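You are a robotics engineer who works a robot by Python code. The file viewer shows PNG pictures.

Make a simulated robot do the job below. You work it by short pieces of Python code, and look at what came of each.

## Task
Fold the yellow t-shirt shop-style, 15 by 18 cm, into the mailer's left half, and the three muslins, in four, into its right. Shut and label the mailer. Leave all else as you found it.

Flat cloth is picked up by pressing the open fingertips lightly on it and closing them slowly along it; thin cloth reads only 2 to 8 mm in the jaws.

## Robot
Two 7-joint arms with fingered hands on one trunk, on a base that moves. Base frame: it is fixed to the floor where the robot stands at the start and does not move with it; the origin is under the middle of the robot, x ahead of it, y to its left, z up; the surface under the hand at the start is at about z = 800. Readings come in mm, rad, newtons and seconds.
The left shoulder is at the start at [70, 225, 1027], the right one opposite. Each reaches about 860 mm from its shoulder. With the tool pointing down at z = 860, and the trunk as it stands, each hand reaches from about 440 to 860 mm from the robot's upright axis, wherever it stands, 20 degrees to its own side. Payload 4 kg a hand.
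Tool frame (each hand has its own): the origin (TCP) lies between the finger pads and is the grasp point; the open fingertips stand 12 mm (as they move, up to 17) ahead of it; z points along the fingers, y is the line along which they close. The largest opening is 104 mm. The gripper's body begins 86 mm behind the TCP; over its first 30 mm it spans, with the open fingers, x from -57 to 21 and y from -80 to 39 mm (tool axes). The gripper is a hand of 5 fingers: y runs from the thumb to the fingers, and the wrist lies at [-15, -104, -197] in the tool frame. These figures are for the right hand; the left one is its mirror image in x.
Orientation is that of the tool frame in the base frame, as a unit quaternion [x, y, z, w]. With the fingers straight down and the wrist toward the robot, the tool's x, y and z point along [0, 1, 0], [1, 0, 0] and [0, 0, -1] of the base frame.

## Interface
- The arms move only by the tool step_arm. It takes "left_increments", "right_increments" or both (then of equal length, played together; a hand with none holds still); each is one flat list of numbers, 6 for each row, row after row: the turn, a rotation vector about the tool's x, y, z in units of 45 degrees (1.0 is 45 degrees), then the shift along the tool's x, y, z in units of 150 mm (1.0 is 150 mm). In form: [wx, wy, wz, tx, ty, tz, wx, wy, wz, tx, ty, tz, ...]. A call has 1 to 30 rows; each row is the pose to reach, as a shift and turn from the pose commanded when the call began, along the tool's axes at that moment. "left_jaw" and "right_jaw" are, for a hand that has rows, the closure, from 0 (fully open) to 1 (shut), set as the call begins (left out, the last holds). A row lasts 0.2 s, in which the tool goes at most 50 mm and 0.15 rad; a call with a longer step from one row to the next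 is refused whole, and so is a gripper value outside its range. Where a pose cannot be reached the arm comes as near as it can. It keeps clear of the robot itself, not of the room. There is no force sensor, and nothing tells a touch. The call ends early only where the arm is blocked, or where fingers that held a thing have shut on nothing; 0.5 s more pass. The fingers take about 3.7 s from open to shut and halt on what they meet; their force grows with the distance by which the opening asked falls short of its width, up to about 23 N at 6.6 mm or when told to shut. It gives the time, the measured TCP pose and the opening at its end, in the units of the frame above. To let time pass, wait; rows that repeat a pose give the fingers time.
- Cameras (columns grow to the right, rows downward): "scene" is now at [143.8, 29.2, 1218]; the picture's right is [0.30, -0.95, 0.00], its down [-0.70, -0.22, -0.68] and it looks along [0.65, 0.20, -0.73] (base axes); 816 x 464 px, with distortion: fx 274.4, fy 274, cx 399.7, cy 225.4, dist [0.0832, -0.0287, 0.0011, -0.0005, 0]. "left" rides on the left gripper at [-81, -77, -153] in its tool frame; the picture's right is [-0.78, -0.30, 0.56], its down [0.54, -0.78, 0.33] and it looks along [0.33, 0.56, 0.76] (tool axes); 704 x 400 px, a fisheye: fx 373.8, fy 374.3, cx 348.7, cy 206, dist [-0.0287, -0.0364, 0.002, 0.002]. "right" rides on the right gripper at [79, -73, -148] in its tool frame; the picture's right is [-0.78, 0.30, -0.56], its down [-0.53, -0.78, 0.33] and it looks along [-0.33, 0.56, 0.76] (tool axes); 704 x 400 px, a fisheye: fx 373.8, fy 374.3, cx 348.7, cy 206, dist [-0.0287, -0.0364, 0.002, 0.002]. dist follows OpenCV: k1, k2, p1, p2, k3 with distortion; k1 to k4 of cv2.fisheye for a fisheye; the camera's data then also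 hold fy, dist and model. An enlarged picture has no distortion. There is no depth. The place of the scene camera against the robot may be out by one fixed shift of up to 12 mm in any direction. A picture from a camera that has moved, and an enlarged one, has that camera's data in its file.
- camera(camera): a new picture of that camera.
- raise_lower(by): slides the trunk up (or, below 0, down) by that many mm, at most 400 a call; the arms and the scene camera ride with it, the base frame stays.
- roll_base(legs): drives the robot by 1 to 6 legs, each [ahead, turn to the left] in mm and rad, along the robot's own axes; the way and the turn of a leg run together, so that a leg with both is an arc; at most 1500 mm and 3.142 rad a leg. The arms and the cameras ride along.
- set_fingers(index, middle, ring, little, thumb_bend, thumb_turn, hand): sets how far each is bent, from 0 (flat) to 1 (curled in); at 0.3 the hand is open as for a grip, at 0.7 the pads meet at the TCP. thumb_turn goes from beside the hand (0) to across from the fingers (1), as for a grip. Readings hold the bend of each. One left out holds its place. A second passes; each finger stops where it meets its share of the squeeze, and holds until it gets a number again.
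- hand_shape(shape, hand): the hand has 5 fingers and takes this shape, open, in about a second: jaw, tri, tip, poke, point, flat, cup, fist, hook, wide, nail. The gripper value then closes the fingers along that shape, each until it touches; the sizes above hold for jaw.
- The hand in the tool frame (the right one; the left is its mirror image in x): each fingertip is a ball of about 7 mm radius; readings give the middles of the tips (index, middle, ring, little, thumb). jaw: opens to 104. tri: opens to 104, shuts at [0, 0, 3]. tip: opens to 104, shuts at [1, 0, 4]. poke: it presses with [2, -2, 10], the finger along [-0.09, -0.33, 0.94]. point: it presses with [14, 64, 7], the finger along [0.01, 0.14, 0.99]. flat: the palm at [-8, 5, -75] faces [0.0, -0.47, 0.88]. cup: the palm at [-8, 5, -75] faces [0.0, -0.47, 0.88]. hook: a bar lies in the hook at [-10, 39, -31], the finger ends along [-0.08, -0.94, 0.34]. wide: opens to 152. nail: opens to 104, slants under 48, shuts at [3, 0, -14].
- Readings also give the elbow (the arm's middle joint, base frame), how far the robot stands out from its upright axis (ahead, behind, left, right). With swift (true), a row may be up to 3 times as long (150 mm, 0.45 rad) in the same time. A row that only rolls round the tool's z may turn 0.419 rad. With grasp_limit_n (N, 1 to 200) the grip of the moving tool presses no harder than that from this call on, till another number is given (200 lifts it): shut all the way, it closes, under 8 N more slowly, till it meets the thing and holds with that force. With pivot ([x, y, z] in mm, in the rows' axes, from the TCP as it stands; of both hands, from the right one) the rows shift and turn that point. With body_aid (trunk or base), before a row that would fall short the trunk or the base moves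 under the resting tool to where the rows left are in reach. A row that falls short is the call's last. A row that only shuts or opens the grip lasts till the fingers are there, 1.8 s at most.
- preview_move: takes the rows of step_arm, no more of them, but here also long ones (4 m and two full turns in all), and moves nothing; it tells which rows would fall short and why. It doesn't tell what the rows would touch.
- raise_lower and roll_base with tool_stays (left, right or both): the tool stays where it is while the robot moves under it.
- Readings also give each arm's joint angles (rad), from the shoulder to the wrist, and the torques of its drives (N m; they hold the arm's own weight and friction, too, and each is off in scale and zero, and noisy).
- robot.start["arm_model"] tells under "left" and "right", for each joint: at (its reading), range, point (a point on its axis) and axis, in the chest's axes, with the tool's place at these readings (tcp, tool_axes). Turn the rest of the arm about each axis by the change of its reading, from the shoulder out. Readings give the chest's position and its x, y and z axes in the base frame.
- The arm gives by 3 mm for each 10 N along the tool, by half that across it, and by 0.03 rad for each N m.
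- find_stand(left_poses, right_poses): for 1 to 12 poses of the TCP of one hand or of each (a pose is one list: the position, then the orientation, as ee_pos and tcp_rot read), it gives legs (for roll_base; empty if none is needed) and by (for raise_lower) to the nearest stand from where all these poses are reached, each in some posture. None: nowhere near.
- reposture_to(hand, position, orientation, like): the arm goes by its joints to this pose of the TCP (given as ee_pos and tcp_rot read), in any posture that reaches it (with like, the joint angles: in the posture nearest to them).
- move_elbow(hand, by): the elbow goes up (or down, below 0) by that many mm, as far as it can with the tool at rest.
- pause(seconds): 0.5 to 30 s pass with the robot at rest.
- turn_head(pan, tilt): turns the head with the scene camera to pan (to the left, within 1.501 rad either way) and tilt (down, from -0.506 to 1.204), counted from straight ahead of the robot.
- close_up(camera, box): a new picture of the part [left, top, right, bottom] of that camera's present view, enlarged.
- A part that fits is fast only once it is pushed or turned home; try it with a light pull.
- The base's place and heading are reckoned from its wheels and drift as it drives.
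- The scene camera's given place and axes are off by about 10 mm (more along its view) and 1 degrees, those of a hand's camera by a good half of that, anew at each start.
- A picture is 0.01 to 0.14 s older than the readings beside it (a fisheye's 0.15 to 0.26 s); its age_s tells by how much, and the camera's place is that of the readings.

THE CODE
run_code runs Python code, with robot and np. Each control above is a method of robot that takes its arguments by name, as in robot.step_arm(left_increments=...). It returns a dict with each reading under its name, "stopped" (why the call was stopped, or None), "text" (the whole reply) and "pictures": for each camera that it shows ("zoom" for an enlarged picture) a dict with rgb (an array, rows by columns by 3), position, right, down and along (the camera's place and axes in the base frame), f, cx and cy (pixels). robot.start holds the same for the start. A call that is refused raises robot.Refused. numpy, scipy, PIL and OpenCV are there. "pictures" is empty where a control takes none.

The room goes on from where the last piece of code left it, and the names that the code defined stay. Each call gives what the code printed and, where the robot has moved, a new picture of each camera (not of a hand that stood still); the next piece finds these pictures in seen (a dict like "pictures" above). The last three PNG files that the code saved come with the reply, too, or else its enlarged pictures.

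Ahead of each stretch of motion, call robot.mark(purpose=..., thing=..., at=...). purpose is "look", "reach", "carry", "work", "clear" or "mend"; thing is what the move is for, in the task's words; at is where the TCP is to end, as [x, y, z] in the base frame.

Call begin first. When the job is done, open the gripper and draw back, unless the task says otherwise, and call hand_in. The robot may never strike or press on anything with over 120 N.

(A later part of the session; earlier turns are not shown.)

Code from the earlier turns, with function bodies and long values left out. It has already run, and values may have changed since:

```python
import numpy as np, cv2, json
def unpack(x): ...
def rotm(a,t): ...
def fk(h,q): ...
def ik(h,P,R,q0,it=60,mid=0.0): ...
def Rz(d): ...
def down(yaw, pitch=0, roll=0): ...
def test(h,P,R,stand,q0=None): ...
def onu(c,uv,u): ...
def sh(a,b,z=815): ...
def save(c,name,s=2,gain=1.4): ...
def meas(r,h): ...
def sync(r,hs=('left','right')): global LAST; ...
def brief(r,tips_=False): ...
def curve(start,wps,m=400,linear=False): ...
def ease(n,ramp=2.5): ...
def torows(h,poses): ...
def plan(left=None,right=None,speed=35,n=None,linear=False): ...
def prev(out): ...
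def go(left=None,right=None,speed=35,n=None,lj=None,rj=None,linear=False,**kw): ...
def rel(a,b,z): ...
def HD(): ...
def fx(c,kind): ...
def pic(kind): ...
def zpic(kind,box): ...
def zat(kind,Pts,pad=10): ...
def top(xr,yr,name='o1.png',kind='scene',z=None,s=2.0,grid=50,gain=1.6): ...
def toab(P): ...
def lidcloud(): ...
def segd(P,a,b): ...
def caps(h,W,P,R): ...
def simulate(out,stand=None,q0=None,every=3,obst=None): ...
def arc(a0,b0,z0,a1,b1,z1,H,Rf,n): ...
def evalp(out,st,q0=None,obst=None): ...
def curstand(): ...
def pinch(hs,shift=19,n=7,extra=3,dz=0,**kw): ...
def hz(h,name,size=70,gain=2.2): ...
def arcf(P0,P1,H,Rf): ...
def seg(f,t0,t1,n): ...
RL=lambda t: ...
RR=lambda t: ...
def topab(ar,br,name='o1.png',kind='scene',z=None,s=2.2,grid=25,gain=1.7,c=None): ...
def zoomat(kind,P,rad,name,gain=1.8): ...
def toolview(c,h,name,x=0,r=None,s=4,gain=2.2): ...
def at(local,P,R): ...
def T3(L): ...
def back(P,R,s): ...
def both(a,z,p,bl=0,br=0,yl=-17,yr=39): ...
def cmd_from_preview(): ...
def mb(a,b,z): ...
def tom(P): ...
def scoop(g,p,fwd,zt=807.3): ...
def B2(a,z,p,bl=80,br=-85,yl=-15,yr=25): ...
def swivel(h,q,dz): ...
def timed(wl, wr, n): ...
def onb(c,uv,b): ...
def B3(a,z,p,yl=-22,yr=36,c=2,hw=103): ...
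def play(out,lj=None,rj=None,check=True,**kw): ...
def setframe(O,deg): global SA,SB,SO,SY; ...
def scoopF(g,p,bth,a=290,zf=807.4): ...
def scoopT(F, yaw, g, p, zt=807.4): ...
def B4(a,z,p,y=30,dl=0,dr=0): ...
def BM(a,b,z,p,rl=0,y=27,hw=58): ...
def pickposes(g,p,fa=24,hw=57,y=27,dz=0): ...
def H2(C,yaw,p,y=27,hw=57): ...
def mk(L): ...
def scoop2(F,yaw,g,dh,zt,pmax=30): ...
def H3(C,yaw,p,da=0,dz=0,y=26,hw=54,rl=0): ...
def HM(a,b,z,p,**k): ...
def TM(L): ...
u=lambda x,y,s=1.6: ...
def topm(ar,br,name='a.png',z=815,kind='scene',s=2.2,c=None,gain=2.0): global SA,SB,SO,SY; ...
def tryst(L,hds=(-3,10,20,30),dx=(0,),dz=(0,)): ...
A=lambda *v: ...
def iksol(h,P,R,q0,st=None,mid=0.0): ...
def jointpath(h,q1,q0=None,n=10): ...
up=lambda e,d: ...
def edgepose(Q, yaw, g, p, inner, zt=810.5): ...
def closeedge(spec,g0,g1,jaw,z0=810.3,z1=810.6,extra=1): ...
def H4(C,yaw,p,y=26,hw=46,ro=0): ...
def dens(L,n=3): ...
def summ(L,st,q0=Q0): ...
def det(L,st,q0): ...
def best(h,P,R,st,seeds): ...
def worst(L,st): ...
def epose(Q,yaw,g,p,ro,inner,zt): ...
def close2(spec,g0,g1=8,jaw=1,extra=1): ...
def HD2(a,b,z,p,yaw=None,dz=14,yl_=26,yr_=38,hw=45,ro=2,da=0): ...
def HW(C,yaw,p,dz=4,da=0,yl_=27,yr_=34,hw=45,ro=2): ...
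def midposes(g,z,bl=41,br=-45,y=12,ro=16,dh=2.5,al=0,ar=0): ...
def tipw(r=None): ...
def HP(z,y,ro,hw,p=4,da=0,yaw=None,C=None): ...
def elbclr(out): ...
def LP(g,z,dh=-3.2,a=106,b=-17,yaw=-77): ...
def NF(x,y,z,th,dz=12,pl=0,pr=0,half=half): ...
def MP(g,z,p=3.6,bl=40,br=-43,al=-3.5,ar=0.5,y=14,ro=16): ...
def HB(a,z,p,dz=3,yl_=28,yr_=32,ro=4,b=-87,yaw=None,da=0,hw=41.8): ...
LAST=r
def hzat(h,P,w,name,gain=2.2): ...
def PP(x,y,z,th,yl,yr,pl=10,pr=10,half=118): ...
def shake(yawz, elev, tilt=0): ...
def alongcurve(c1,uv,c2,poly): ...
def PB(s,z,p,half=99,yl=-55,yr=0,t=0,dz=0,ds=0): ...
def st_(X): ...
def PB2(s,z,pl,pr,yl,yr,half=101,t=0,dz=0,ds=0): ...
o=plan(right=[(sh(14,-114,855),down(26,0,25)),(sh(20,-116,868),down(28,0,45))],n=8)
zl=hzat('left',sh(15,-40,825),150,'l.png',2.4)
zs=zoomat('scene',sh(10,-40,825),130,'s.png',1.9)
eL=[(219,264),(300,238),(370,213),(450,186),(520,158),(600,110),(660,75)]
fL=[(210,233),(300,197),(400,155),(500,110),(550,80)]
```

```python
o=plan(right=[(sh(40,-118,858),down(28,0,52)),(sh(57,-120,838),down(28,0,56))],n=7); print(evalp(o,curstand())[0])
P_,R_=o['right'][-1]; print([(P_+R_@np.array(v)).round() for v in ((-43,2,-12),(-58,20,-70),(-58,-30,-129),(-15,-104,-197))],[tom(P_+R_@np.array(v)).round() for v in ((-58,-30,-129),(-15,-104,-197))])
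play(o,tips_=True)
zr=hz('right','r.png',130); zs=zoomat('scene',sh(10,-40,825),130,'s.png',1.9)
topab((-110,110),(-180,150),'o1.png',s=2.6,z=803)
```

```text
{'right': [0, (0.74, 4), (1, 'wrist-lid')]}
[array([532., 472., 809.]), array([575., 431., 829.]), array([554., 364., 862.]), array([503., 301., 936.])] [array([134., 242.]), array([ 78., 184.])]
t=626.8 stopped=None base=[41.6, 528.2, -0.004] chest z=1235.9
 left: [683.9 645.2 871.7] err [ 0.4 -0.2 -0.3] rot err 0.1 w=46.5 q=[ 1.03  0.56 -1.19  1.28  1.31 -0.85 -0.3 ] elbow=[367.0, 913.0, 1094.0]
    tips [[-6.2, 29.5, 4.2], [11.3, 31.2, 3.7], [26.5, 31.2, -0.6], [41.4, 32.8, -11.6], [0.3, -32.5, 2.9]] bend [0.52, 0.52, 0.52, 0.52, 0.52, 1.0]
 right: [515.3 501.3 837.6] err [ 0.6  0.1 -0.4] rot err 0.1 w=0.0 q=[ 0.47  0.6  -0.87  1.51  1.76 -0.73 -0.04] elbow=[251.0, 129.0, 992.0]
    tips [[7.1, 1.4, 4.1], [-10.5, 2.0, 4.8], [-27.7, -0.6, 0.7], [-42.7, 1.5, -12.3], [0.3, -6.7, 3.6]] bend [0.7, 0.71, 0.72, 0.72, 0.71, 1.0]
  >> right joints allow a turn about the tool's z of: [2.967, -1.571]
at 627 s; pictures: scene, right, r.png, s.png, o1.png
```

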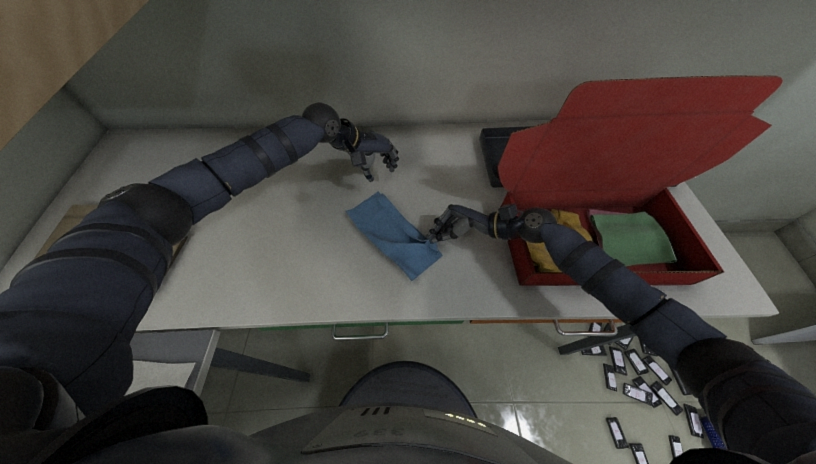

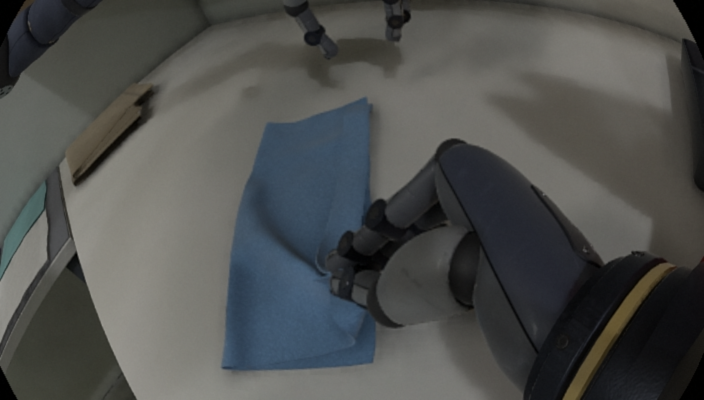

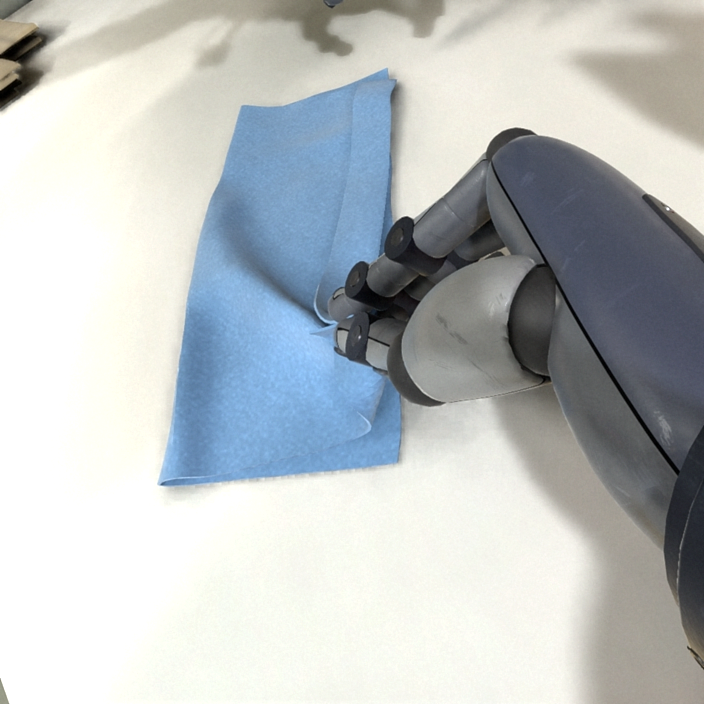

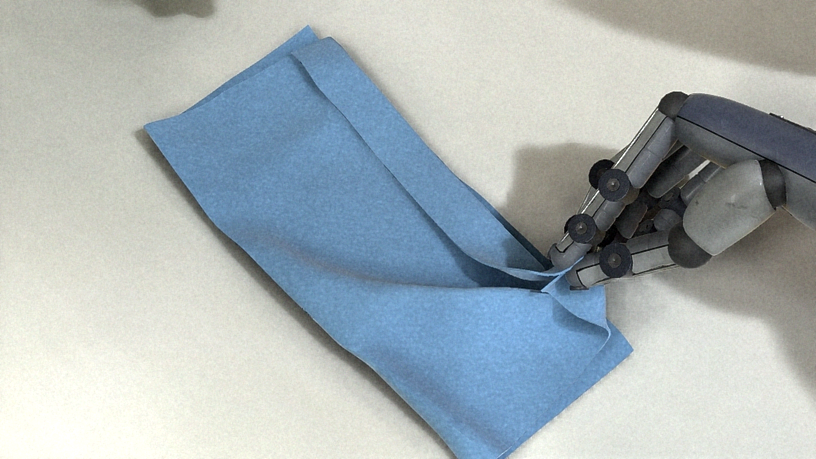

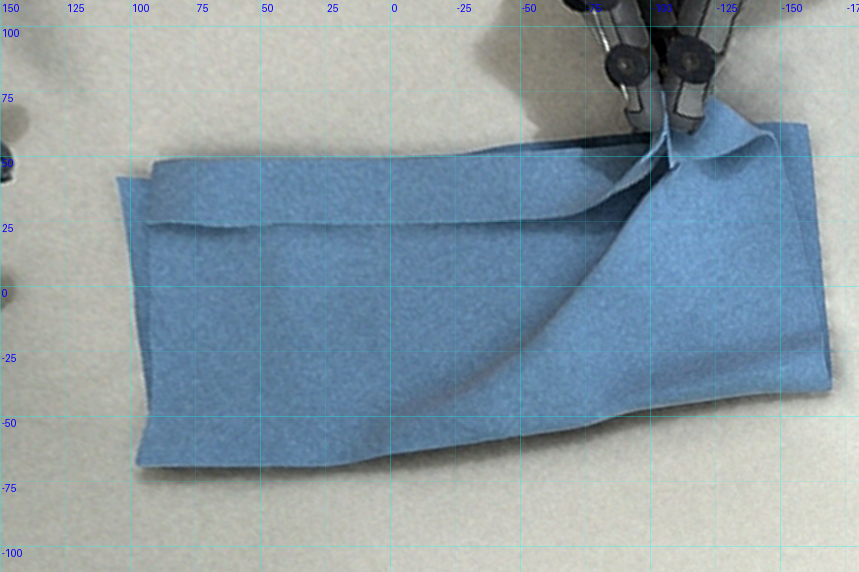

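```python
robot.mark(purpose='mend',thing='blue muslin',at=[625,545,1030])
wr=[(A(540,510,880),down(28,8,38)),(A(600,525,960),down(30,20,15)),(A(628,545,1025),down(35,28,3))]
wl=[(A(650,720,905),down(-42,5,-15)),(A(610,780,915),down(-25,8,-40))]
o=plan(right=wr,left=wl,speed=22); print(len(o['left']),evalp(o,curstand()))
play(o,lj=0.7,tips_=True)
zs=zoomat('scene',A(620,590,890),150,'s.png',1.8); zl=hzat('left',A(630,600,880),170,'l.png')
topm((-60,260),(-220,220),'o1.png',z=872,s=1.6,gain=1.9)
```

```text
17 ({'left': [0, (0.85, 5), (70, 'upper-cab')], 'right': [0, (0.62, 4), (4, 'wrist-lid')]}, (175, 'fing-palm'), {'left': array([ 0.638,  0.926, -0.727,  1.35 ,  2.013, -0.927, -0.39 ]), 'right': array([ 0.842,  0.473, -0.944,  1.897,  0.493, -0.922,  0.573])})
t=630.7 stopped=None base=[41.6, 528.2, -0.004] chest z=1235.4
 left: [610.4 780.5 914.9] err [ 0.4  0.5 -0.1] rot err 0.2 w=30.8 q=[ 0.7   0.96 -0.85  1.35  2.11 -0.88 -0.43] elbow=[256.0, 1015.0, 1091.0]
    tips [[-5.2, 22.1, 3.8], [10.5, 22.1, 4.1], [27.5, 23.1, -0.2], [41.9, 25.0, -11.6], [0.2, -22.7, 2.8]] bend [0.58, 0.58, 0.58, 0.58, 0.58, 1.0]
 right: [ 628.8  544.8 1025. ] err [ 0.8 -0.2  0. ] rot err 0.2 w=0.0 q=[ 0.84  0.47 -0.94  1.9   0.49 -0.92  0.57] elbow=[344.0, 167.0, 1043.0]
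    tips [[7.1, 1.4, 4.1], [-10.5, 2.0, 4.8], [-27.7, -0.6, 0.7], [-42.7, 1.5, -12.3], [0.5, -6.4, 2.8]] bend [0.7, 0.71, 0.72, 0.72, 0.71, 1.0]
  >> left joints allow a turn about the tool's z of: [1.047, -2.967] | right joints allow a turn about the tool's z of: [1.745, -3.491]
at 631 s; pictures: scene, right, left, s.png, l.png, o1.png
```

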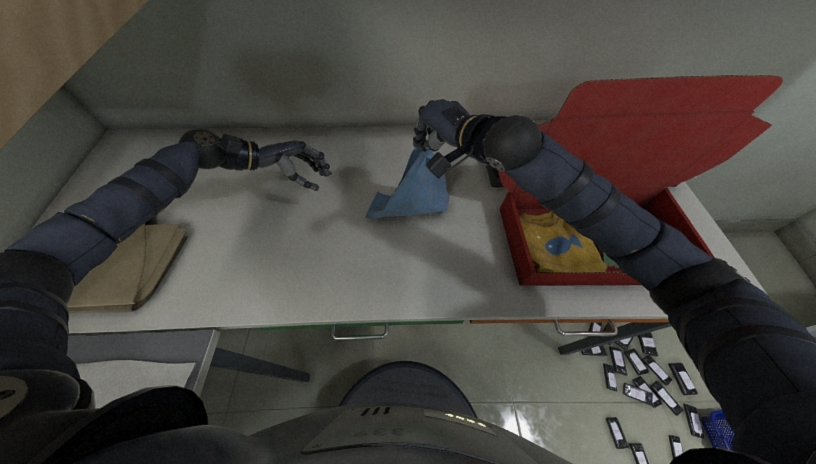

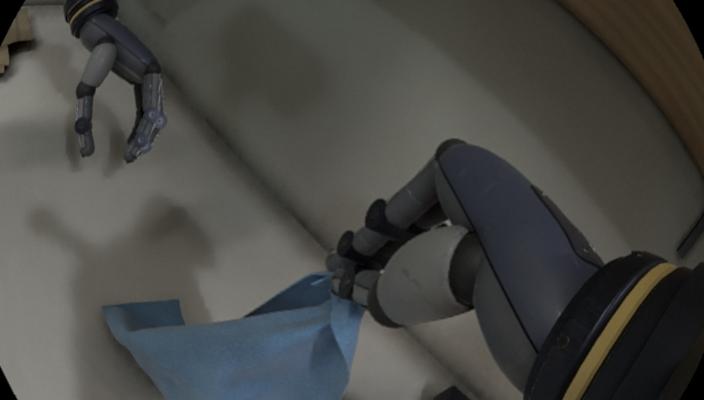

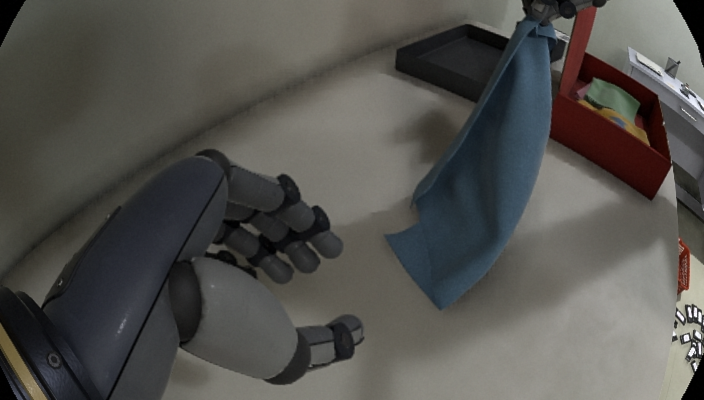

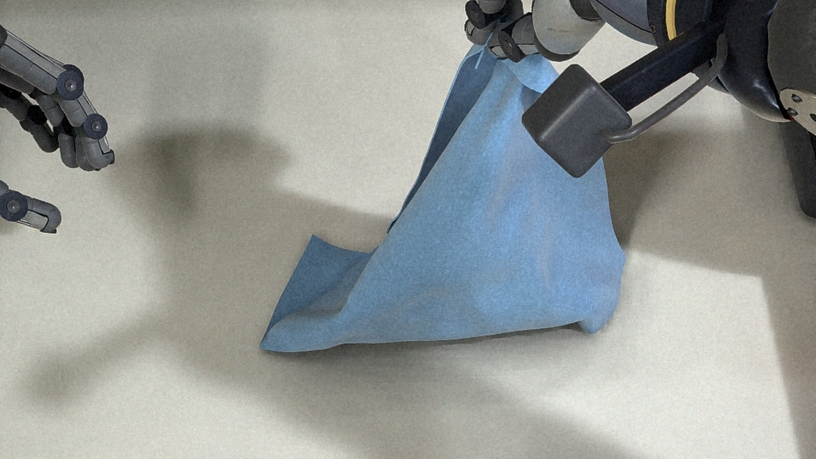

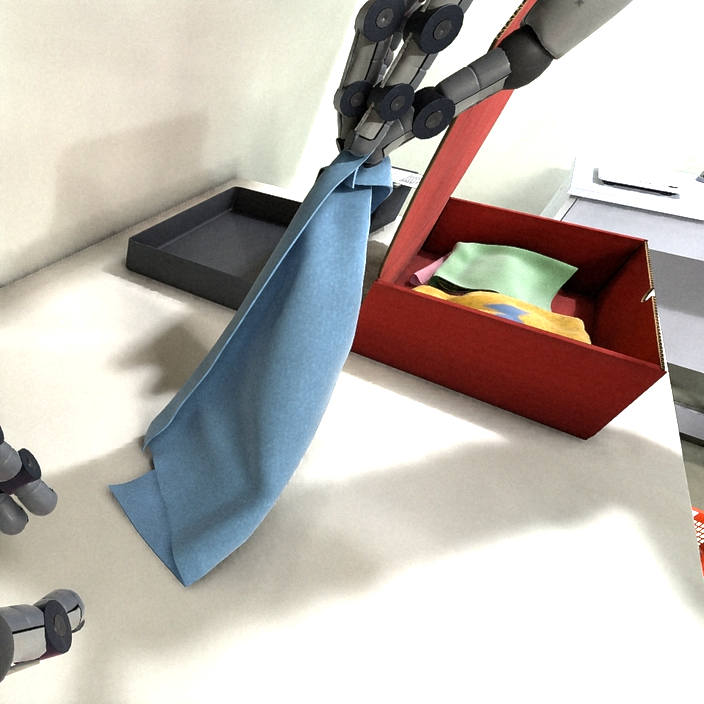

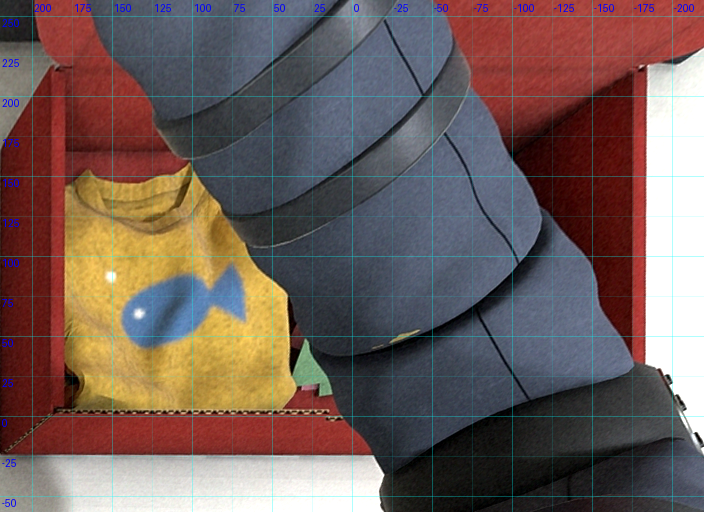

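```python
import inspect
brief(LAST)
```

```text
t=630.7 stopped=None base=[41.6, 528.2, -0.004] chest z=1235.4
 left: [610.4 780.5 914.9] err [ 0.4  0.5 -0.1] rot err 0.2 w=30.8 q=[ 0.7   0.96 -0.85  1.35  2.11 -0.88 -0.43] elbow=[256.0, 1015.0, 1091.0]
 right: [ 628.8  544.8 1025. ] err [ 0.8 -0.2  0. ] rot err 0.2 w=0.0 q=[ 0.84  0.47 -0.94  1.9   0.49 -0.92  0.57] elbow=[344.0, 167.0, 1043.0]
  >> left joints allow a turn about the tool's z of: [1.047, -2.967] | right joints allow a turn about the tool's z of: [1.745, -3.491]
at 631 s; pictures: none, as the robot has not moved
```

```python
cs=pic('scene'); save(cs,'a.png',2,1.5)
cl=pic('left'); save(cl,'b.png',2,1.8)
cr=pic('right'); save(cr,'c.png',2,1.8)
```

```text
at 631 s; pictures: a.png, b.png, c.png
```

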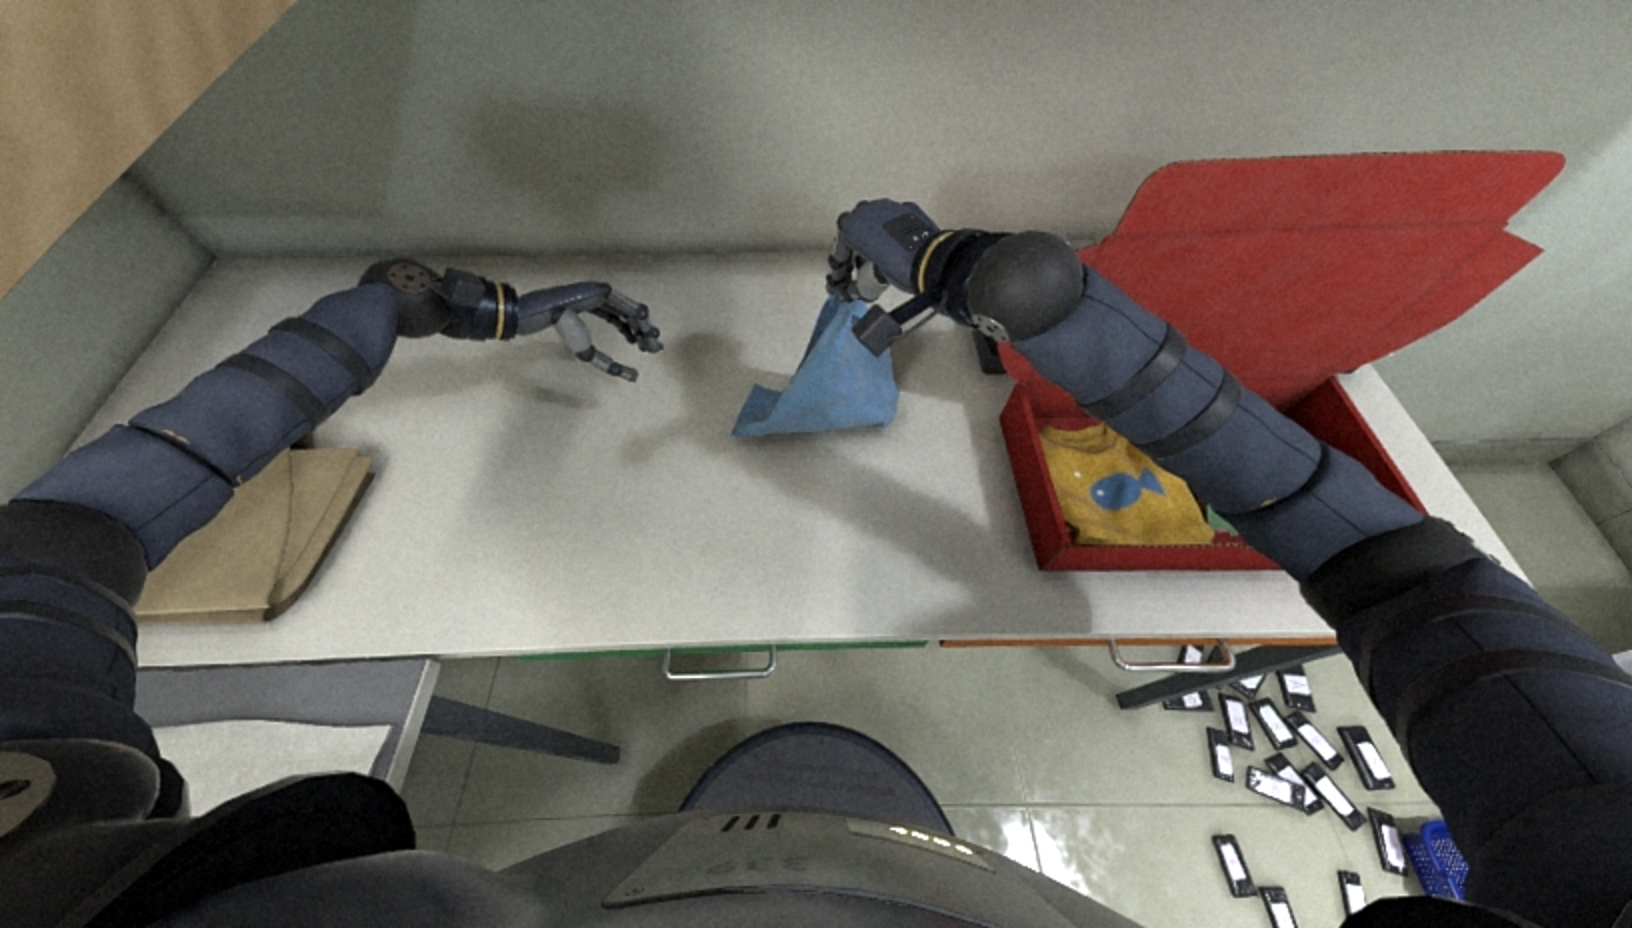

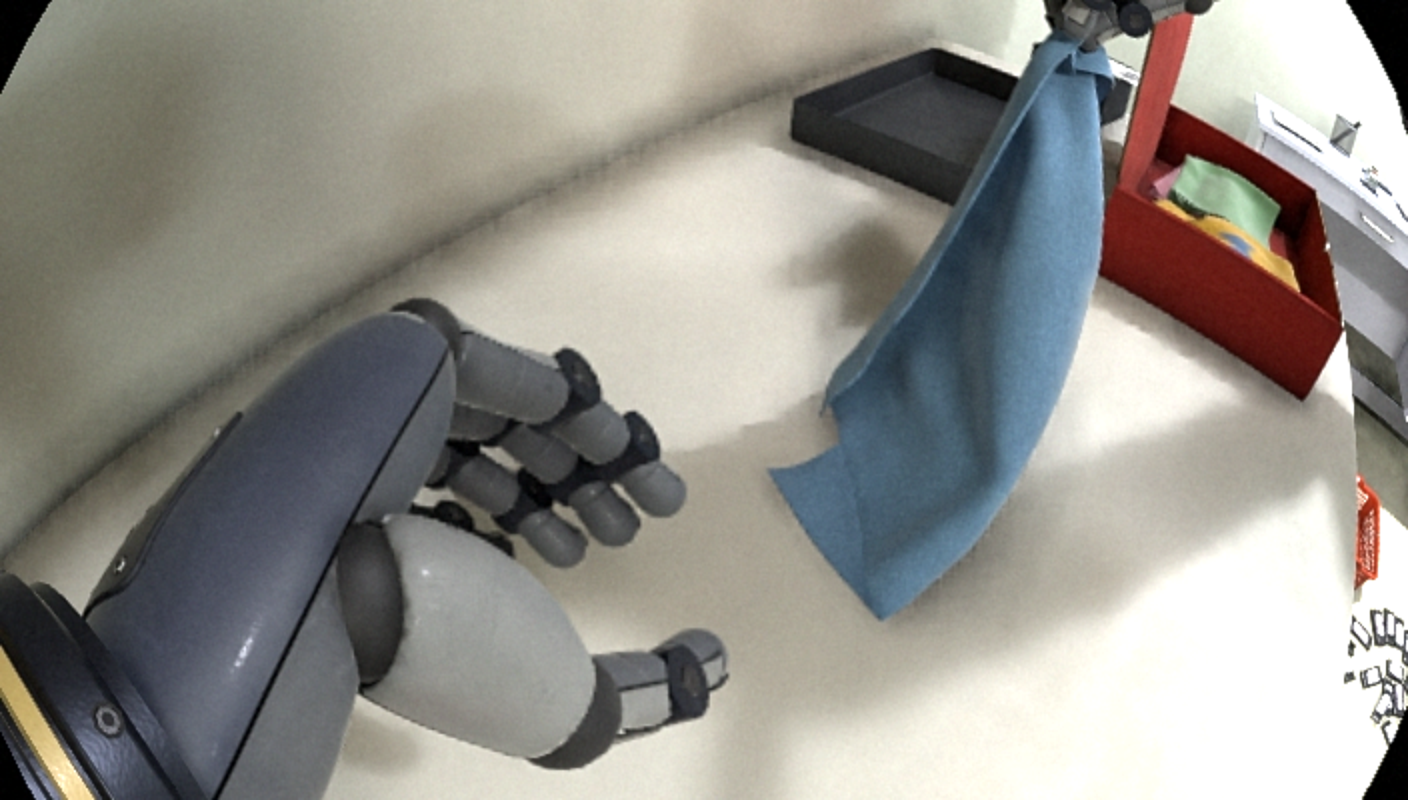

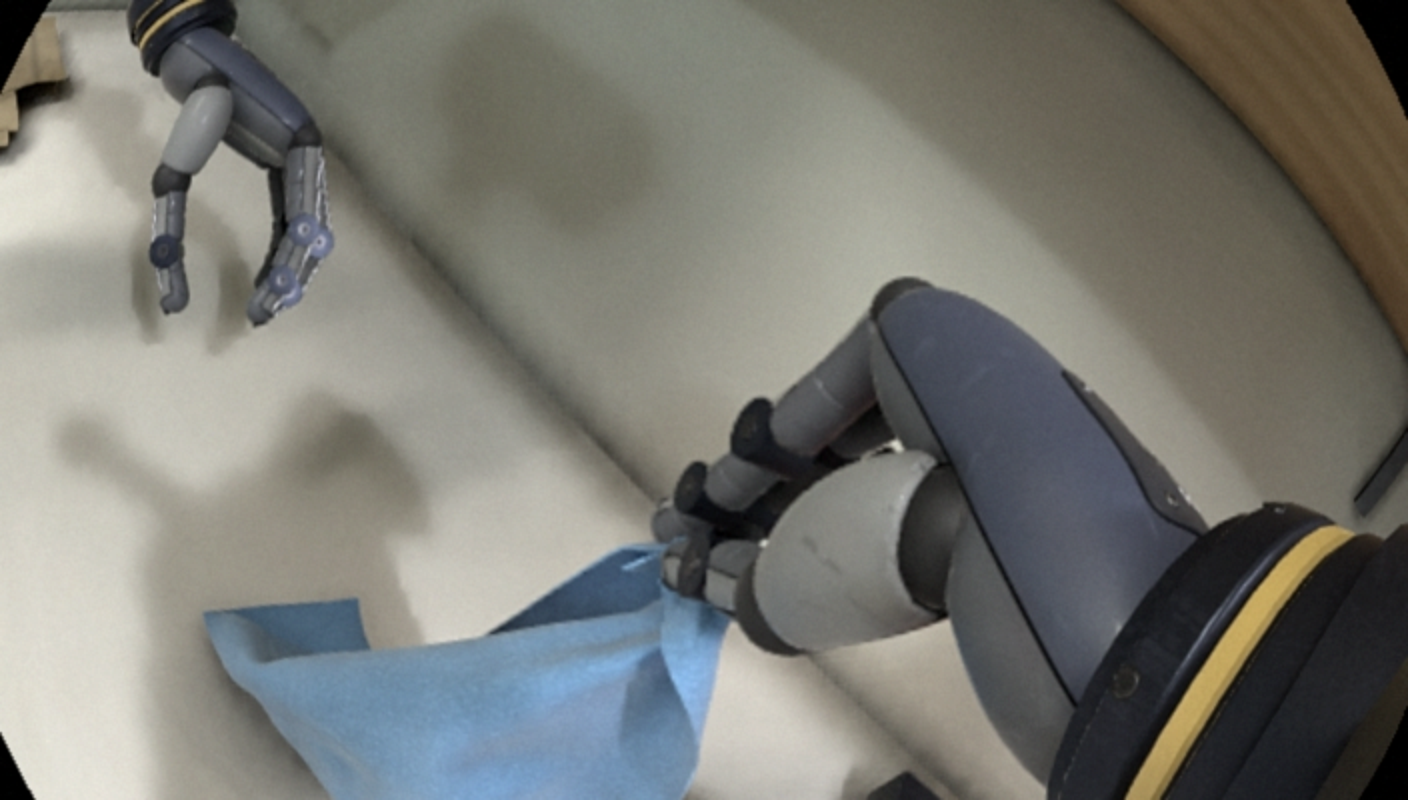

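```python
zl=zpic('left',[360,0,600,320]); save(zl,'l.png',1,1.8)
zs=zpic('scene',[340,120,480,235]); save(zs,'s.png',1,1.6)
zr=zpic('right',[80,230,400,400]); save(zr,'r.png',1,1.8)
print(zl['rgb'].shape,zs['rgb'].shape,zr['rgb'].shape)
```

```text
(704, 704, 3) (459, 816, 3) (704, 704, 3)
at 631 s; pictures: l.png, s.png, r.png
```

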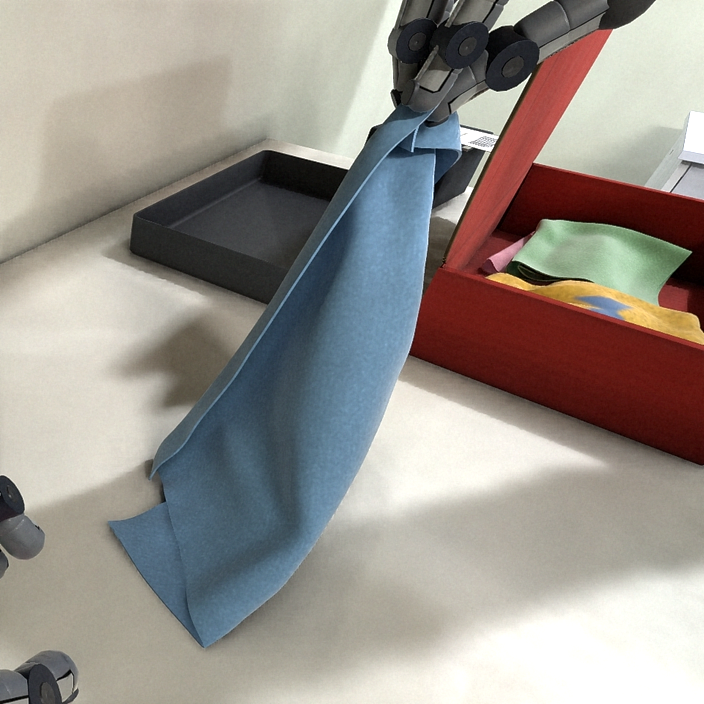

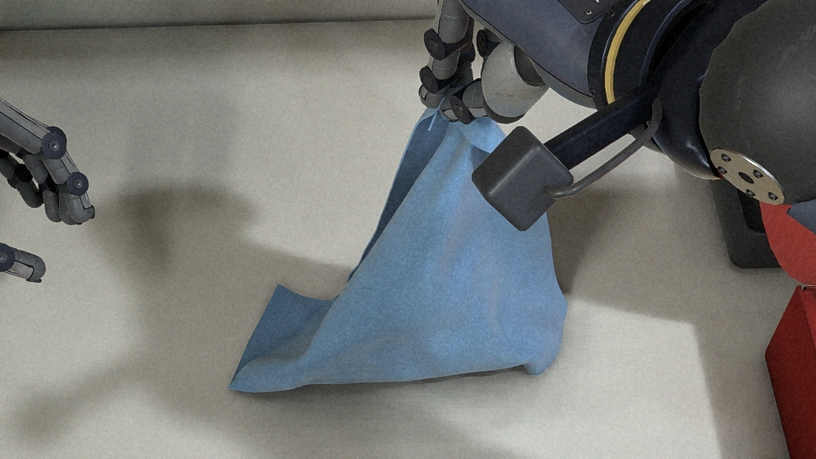

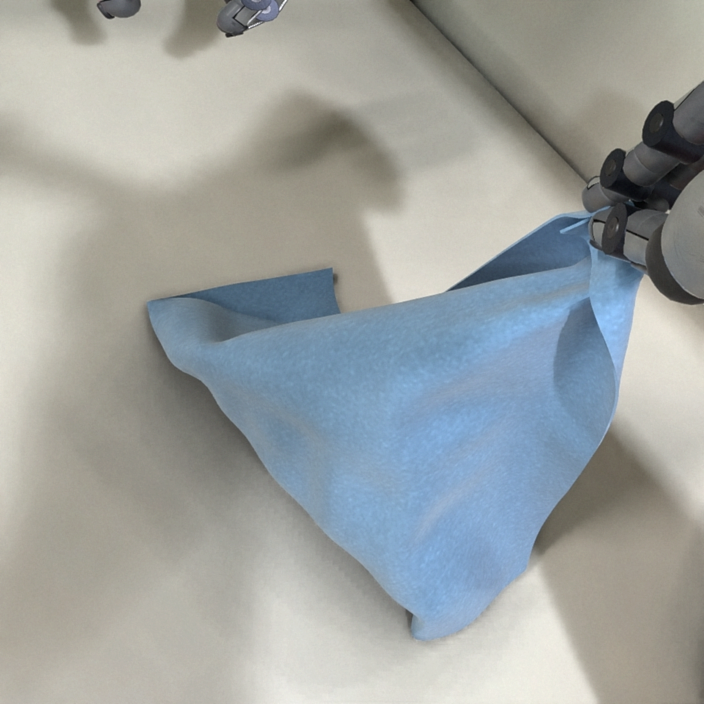

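```python
T3([('C4',[(zl,(108,522)),(zs,(278,284)),(zr,(332,268))]),
    ('fold',[(zl,(203,648)),(zs,(230,390)),(zr,(148,301))]),
    ('C2',[(zl,(151,478)),(zs,(347,282))]),
    ('tipC1',[(zl,(412,152)),(zs,(430,130)),(zr,(562,232))])])
z1=zpic('left',[385,170,455,240]); save(z1,'l.png',1,2.0)
z2=zpic('left',[495,0,575,80]); save(z2,'r.png',1,2.0)
z3=zpic('scene',[385,135,445,195]); save(z3,'s.png',1,2.0)
```

```text
C4 ab [ 37.  101.9] xyz [671.9 659.1 806.2] [0.7 1.1 0.9]
fold ab [-36.4  48.7] xyz [583.9 681.2 800.8] [0.5 2.  1.8]
C2 ab [79.7 75.6] xyz [679.1 609.6 804.2] [0.2 0.2]
tipC1 ab [87.3 -1.3] xyz [ 625.1  554.3 1001.7] [0.9 0.4 0.8]
at 631 s; pictures: l.png, r.png, s.png
```

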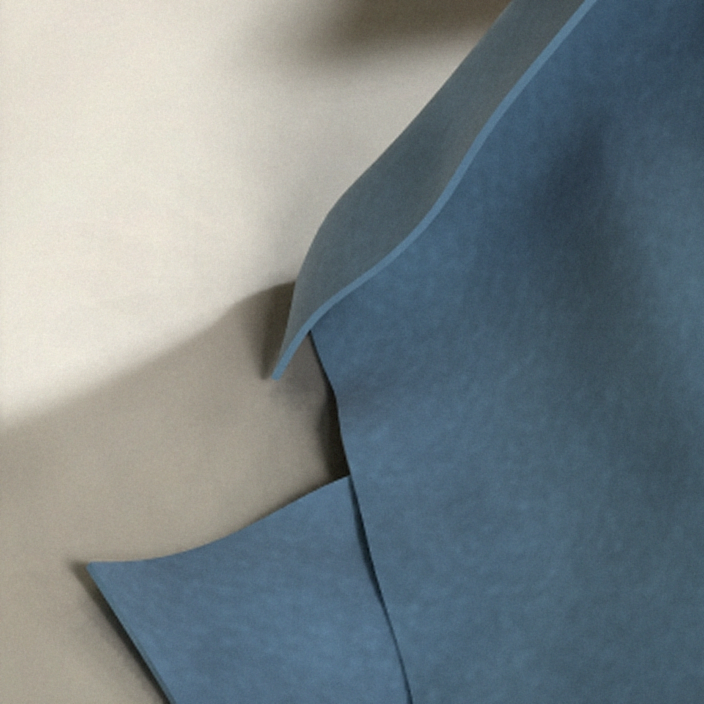

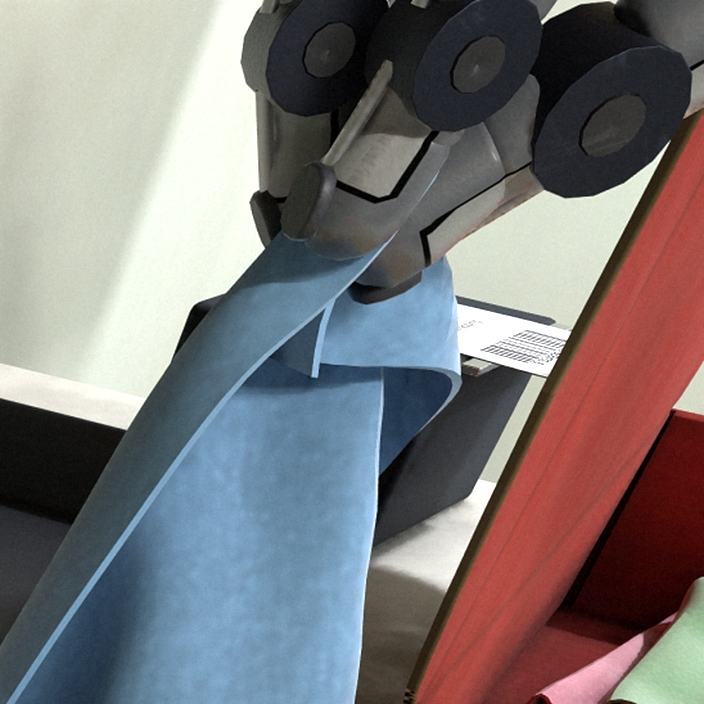

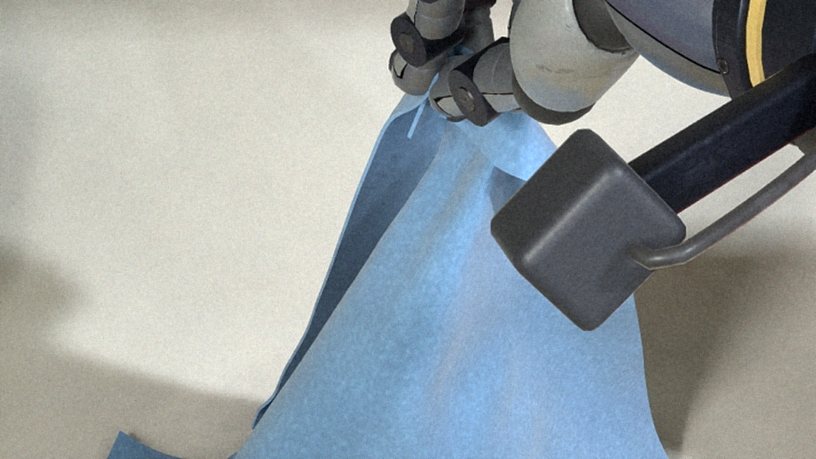

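```python
wl=[(A(560,765,925),shake(-85,42)),(A(535,715,935),shake(-52,30))]
wr=[(A(620,560,1075),down(38,28,3)),(A(612,578,1125),down(42,28,3))]
out=timed(wl,wr,12)
print(evalp(out,curstand())); print(prev(out)[:300])
```

```text
({'left': [0, (0.27, 4), (106, 'fore-cab')], 'right': [0, (0.59, 4), (92, 'wrist-lid')]}, (202, 'cam-cam'), {'left': array([-0.186,  0.708, -0.295,  2.239, -0.023, -0.73 ,  1.917]), 'right': array([ 1.069,  0.409, -0.915,  1.911,  0.742, -1.068,  0.511])})
every row is in reach
left fingertips at the last pose, as now bent (base frame): [[557.0, 724.0, 938.0], [552.0, 731.0, 923.0], [545.0, 740.0, 911.0], [536.0, 755.0, 904.0], [519.0, 699.0, 933.0]]
right fingertips at the last pose, as now bent (base frame): [[610.0, 586.0, 1123.0], [622.0, 574.0, 1
at 631 s; pictures: scene
```

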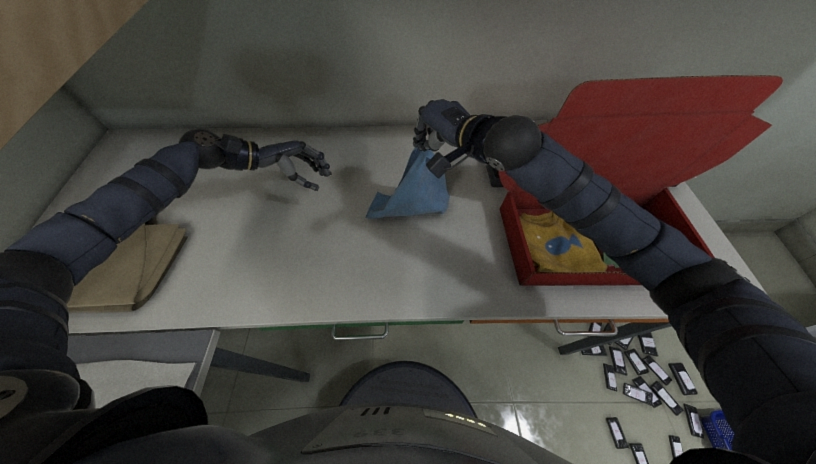

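```python
wl=[(A(578,768,925),shake(-85,42)),(A(556,718,932),shake(-52,30))]
wr=[(A(630,560,1075),down(38,28,3)),(A(630,578,1122),down(42,28,3))]
out=timed(wl,wr,12)
print(evalp(out,curstand())[:2])
robot.mark(purpose='mend',thing='blue muslin: lift it so that its next corner hangs free',at=[630,578,1122])
r=play(out); brief(r)
zl=zoomat('left',[635,590,930],140,'l.png',1.8); zs=zoomat('scene',[635,590,940],150,'s.png',1.6); zr=zoomat('right',[635,590,930],110,'r.png',1.8)
```

```text
({'left': [0, (0.34, 4), (105, 'fore-cab')], 'right': [0, (0.62, 4), (92, 'wrist-lid')]}, (204, 'cam-cam'))
t=634.4 stopped=None base=[41.6, 528.2, -0.004] chest z=1236.8
 left: [556.6 718.5 932.1] err [0.6 0.5 0.1] rot err 0.2 w=30.8 q=[-0.11  0.7  -0.32  2.17  0.01 -0.72  1.9 ] elbow=[106.0, 963.0, 981.0]
 right: [ 630.3  578.1 1121.7] err [ 0.3  0.1 -0.3] rot err 0.2 w=0.0 q=[ 1.08  0.4  -0.92  1.84  0.76 -1.03  0.48] elbow=[391.0, 189.0, 1101.0]
  >> left joints allow a turn about the tool's z of: [5.585, -2.094] | right joints allow a turn about the tool's z of: [1.396, -3.142]
t=634.4 stopped=None base=[41.6, 528.2, -0.004] chest z=1236.8
 left: [556.6 718.5 932.1] err [0.6 0.5 0.1] rot err 0.2 w=30.8 q=[-0.11  0.7  -0.32  2.17  0.01 -0.72  1.9 ] elbow=[106.0, 963.0, 981.0]
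 right: [ 630.3  578.1 1121.7] err [ 0.3  0.1 -0.3] rot err 0.2 w=0.0 q=[ 1.08  0.4  -0.92  1.84  0.76 -1.03  0.48] elbow=[391.0, 189.0, 1101.0]
  >> left joints allow a turn about the tool's z of: [5.585, -2.094] | right joints allow a turn about the tool's z of: [1.396, -3.142]
at 638 s; pictures: scene, right, left, l.png, s.png, r.png
```

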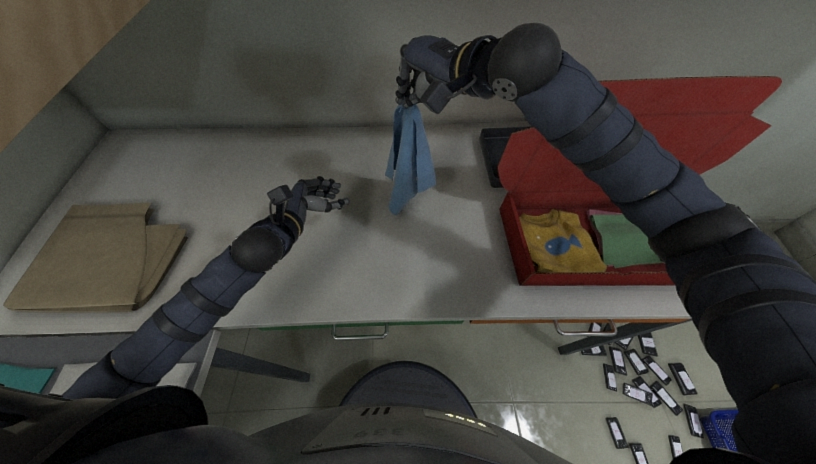

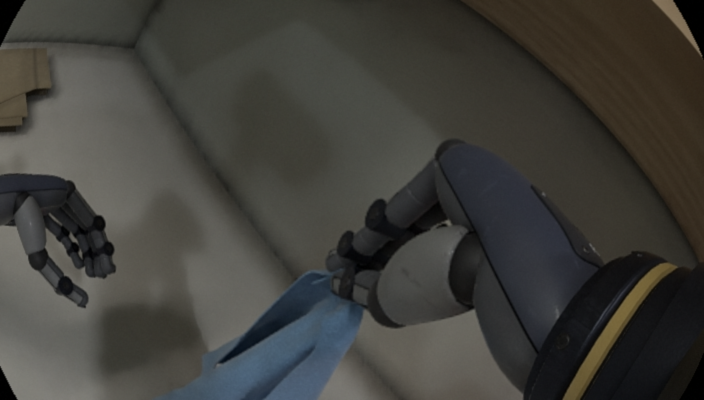

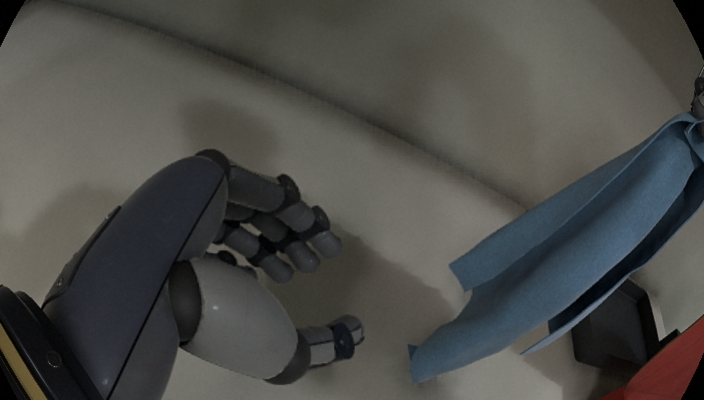

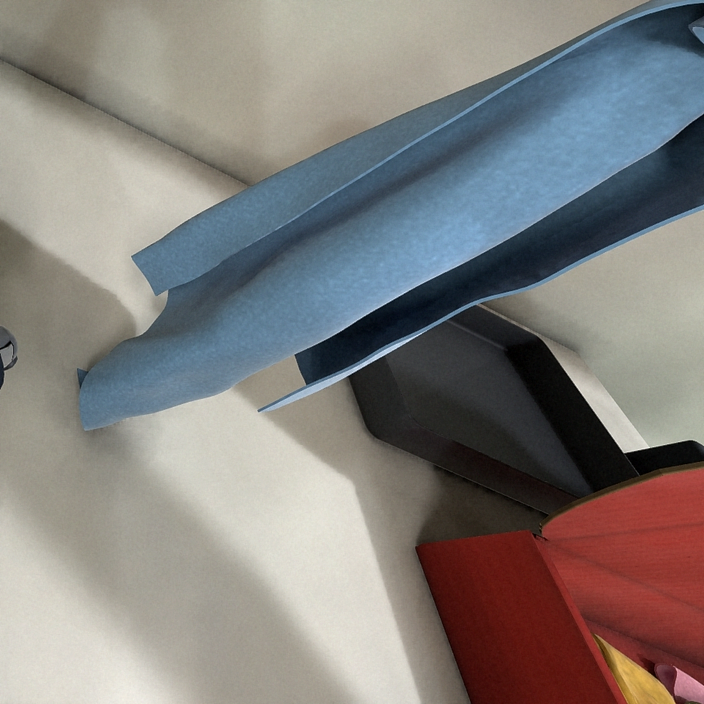

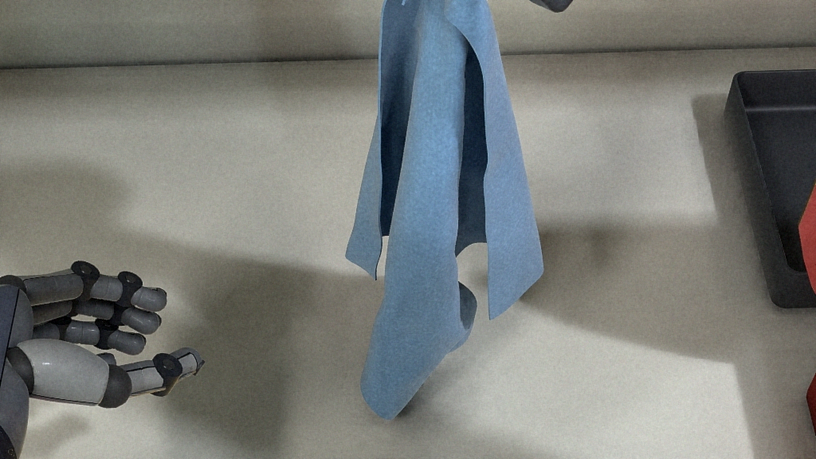

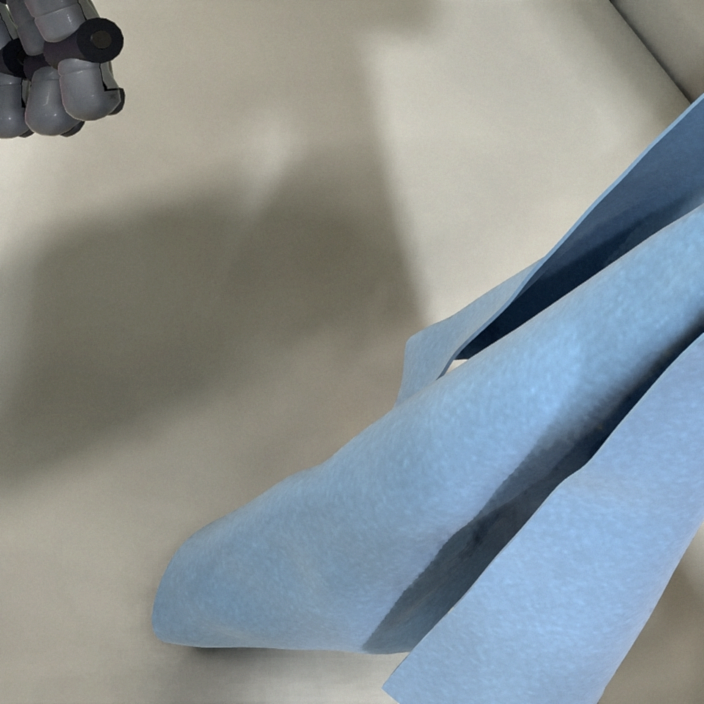

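```python
T3([('C2',[(zl,(157,296)),(zs,(376,279))]),
    ('hinge2',[(zl,(132,256)),(zs,(346,258)),(zr,(408,338))]),
    ('C3',[(zl,(259,411)),(zs,(490,320)),(zr,(383,688))]),
    ('hinge3',[(zl,(305,385)),(zs,(543,275))]),
    ('bottom',[(zl,(84,431)),(zs,(388,420)),(zr,(155,635))])])
edge_s=[(376,279),(381,250),(380,215),(381,170),(380,120),(378,60),(383,5)]
for uv in [(200,276),(260,238),(330,195),(420,135)]:
    print('edge',uv,alongcurve(zl,uv,zs,edge_s))
print(np.round(zl['position']),np.round(zs['position']),np.round(zr['position']))
z1=zoomat('left',[640,612,905],45,'l.png',2.0); z2=zoomat('scene',[640,612,905],45,'s.png',2.0); z3=zoomat('right',[640,612,905],45,'r.png',2.0)
```

```text
C2 ab [58.  48.7] xyz [644.6 608.9 888.5] [0.1 0.1]
hinge2 ab [49.1 72.4] xyz [657.  630.9 893.9] [0.9 2.2 1.5]
C3 ab [ 88.7 -20.9] xyz [611.  540.6 889.5] [4.4 6.1 4. ]
hinge3 ab [137.9 -17.4] xyz [645.3 505.2 891.7] [6. 6.]
bottom ab [30.   2.3] xyz [591.  600.6 810.3] [0.9 2.5 1.8]
edge (200, 276) (array([642.3, 604.3, 919.6]), np.float64(0.6))
edge (260, 238) (array([640.1, 603.3, 960.6]), np.float64(0.5))
edge (330, 195) (array([638.5, 601.6, 997.5]), np.float64(0.6))
edge (420, 135) (array([ 637.2,  601.2, 1035.8]), np.float64(0.3))
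[ 447.  741. 1082.] [ 180.  542. 1418.] [ 468.  532. 1229.]
at 638 s; pictures: l.png, s.png, r.png
```

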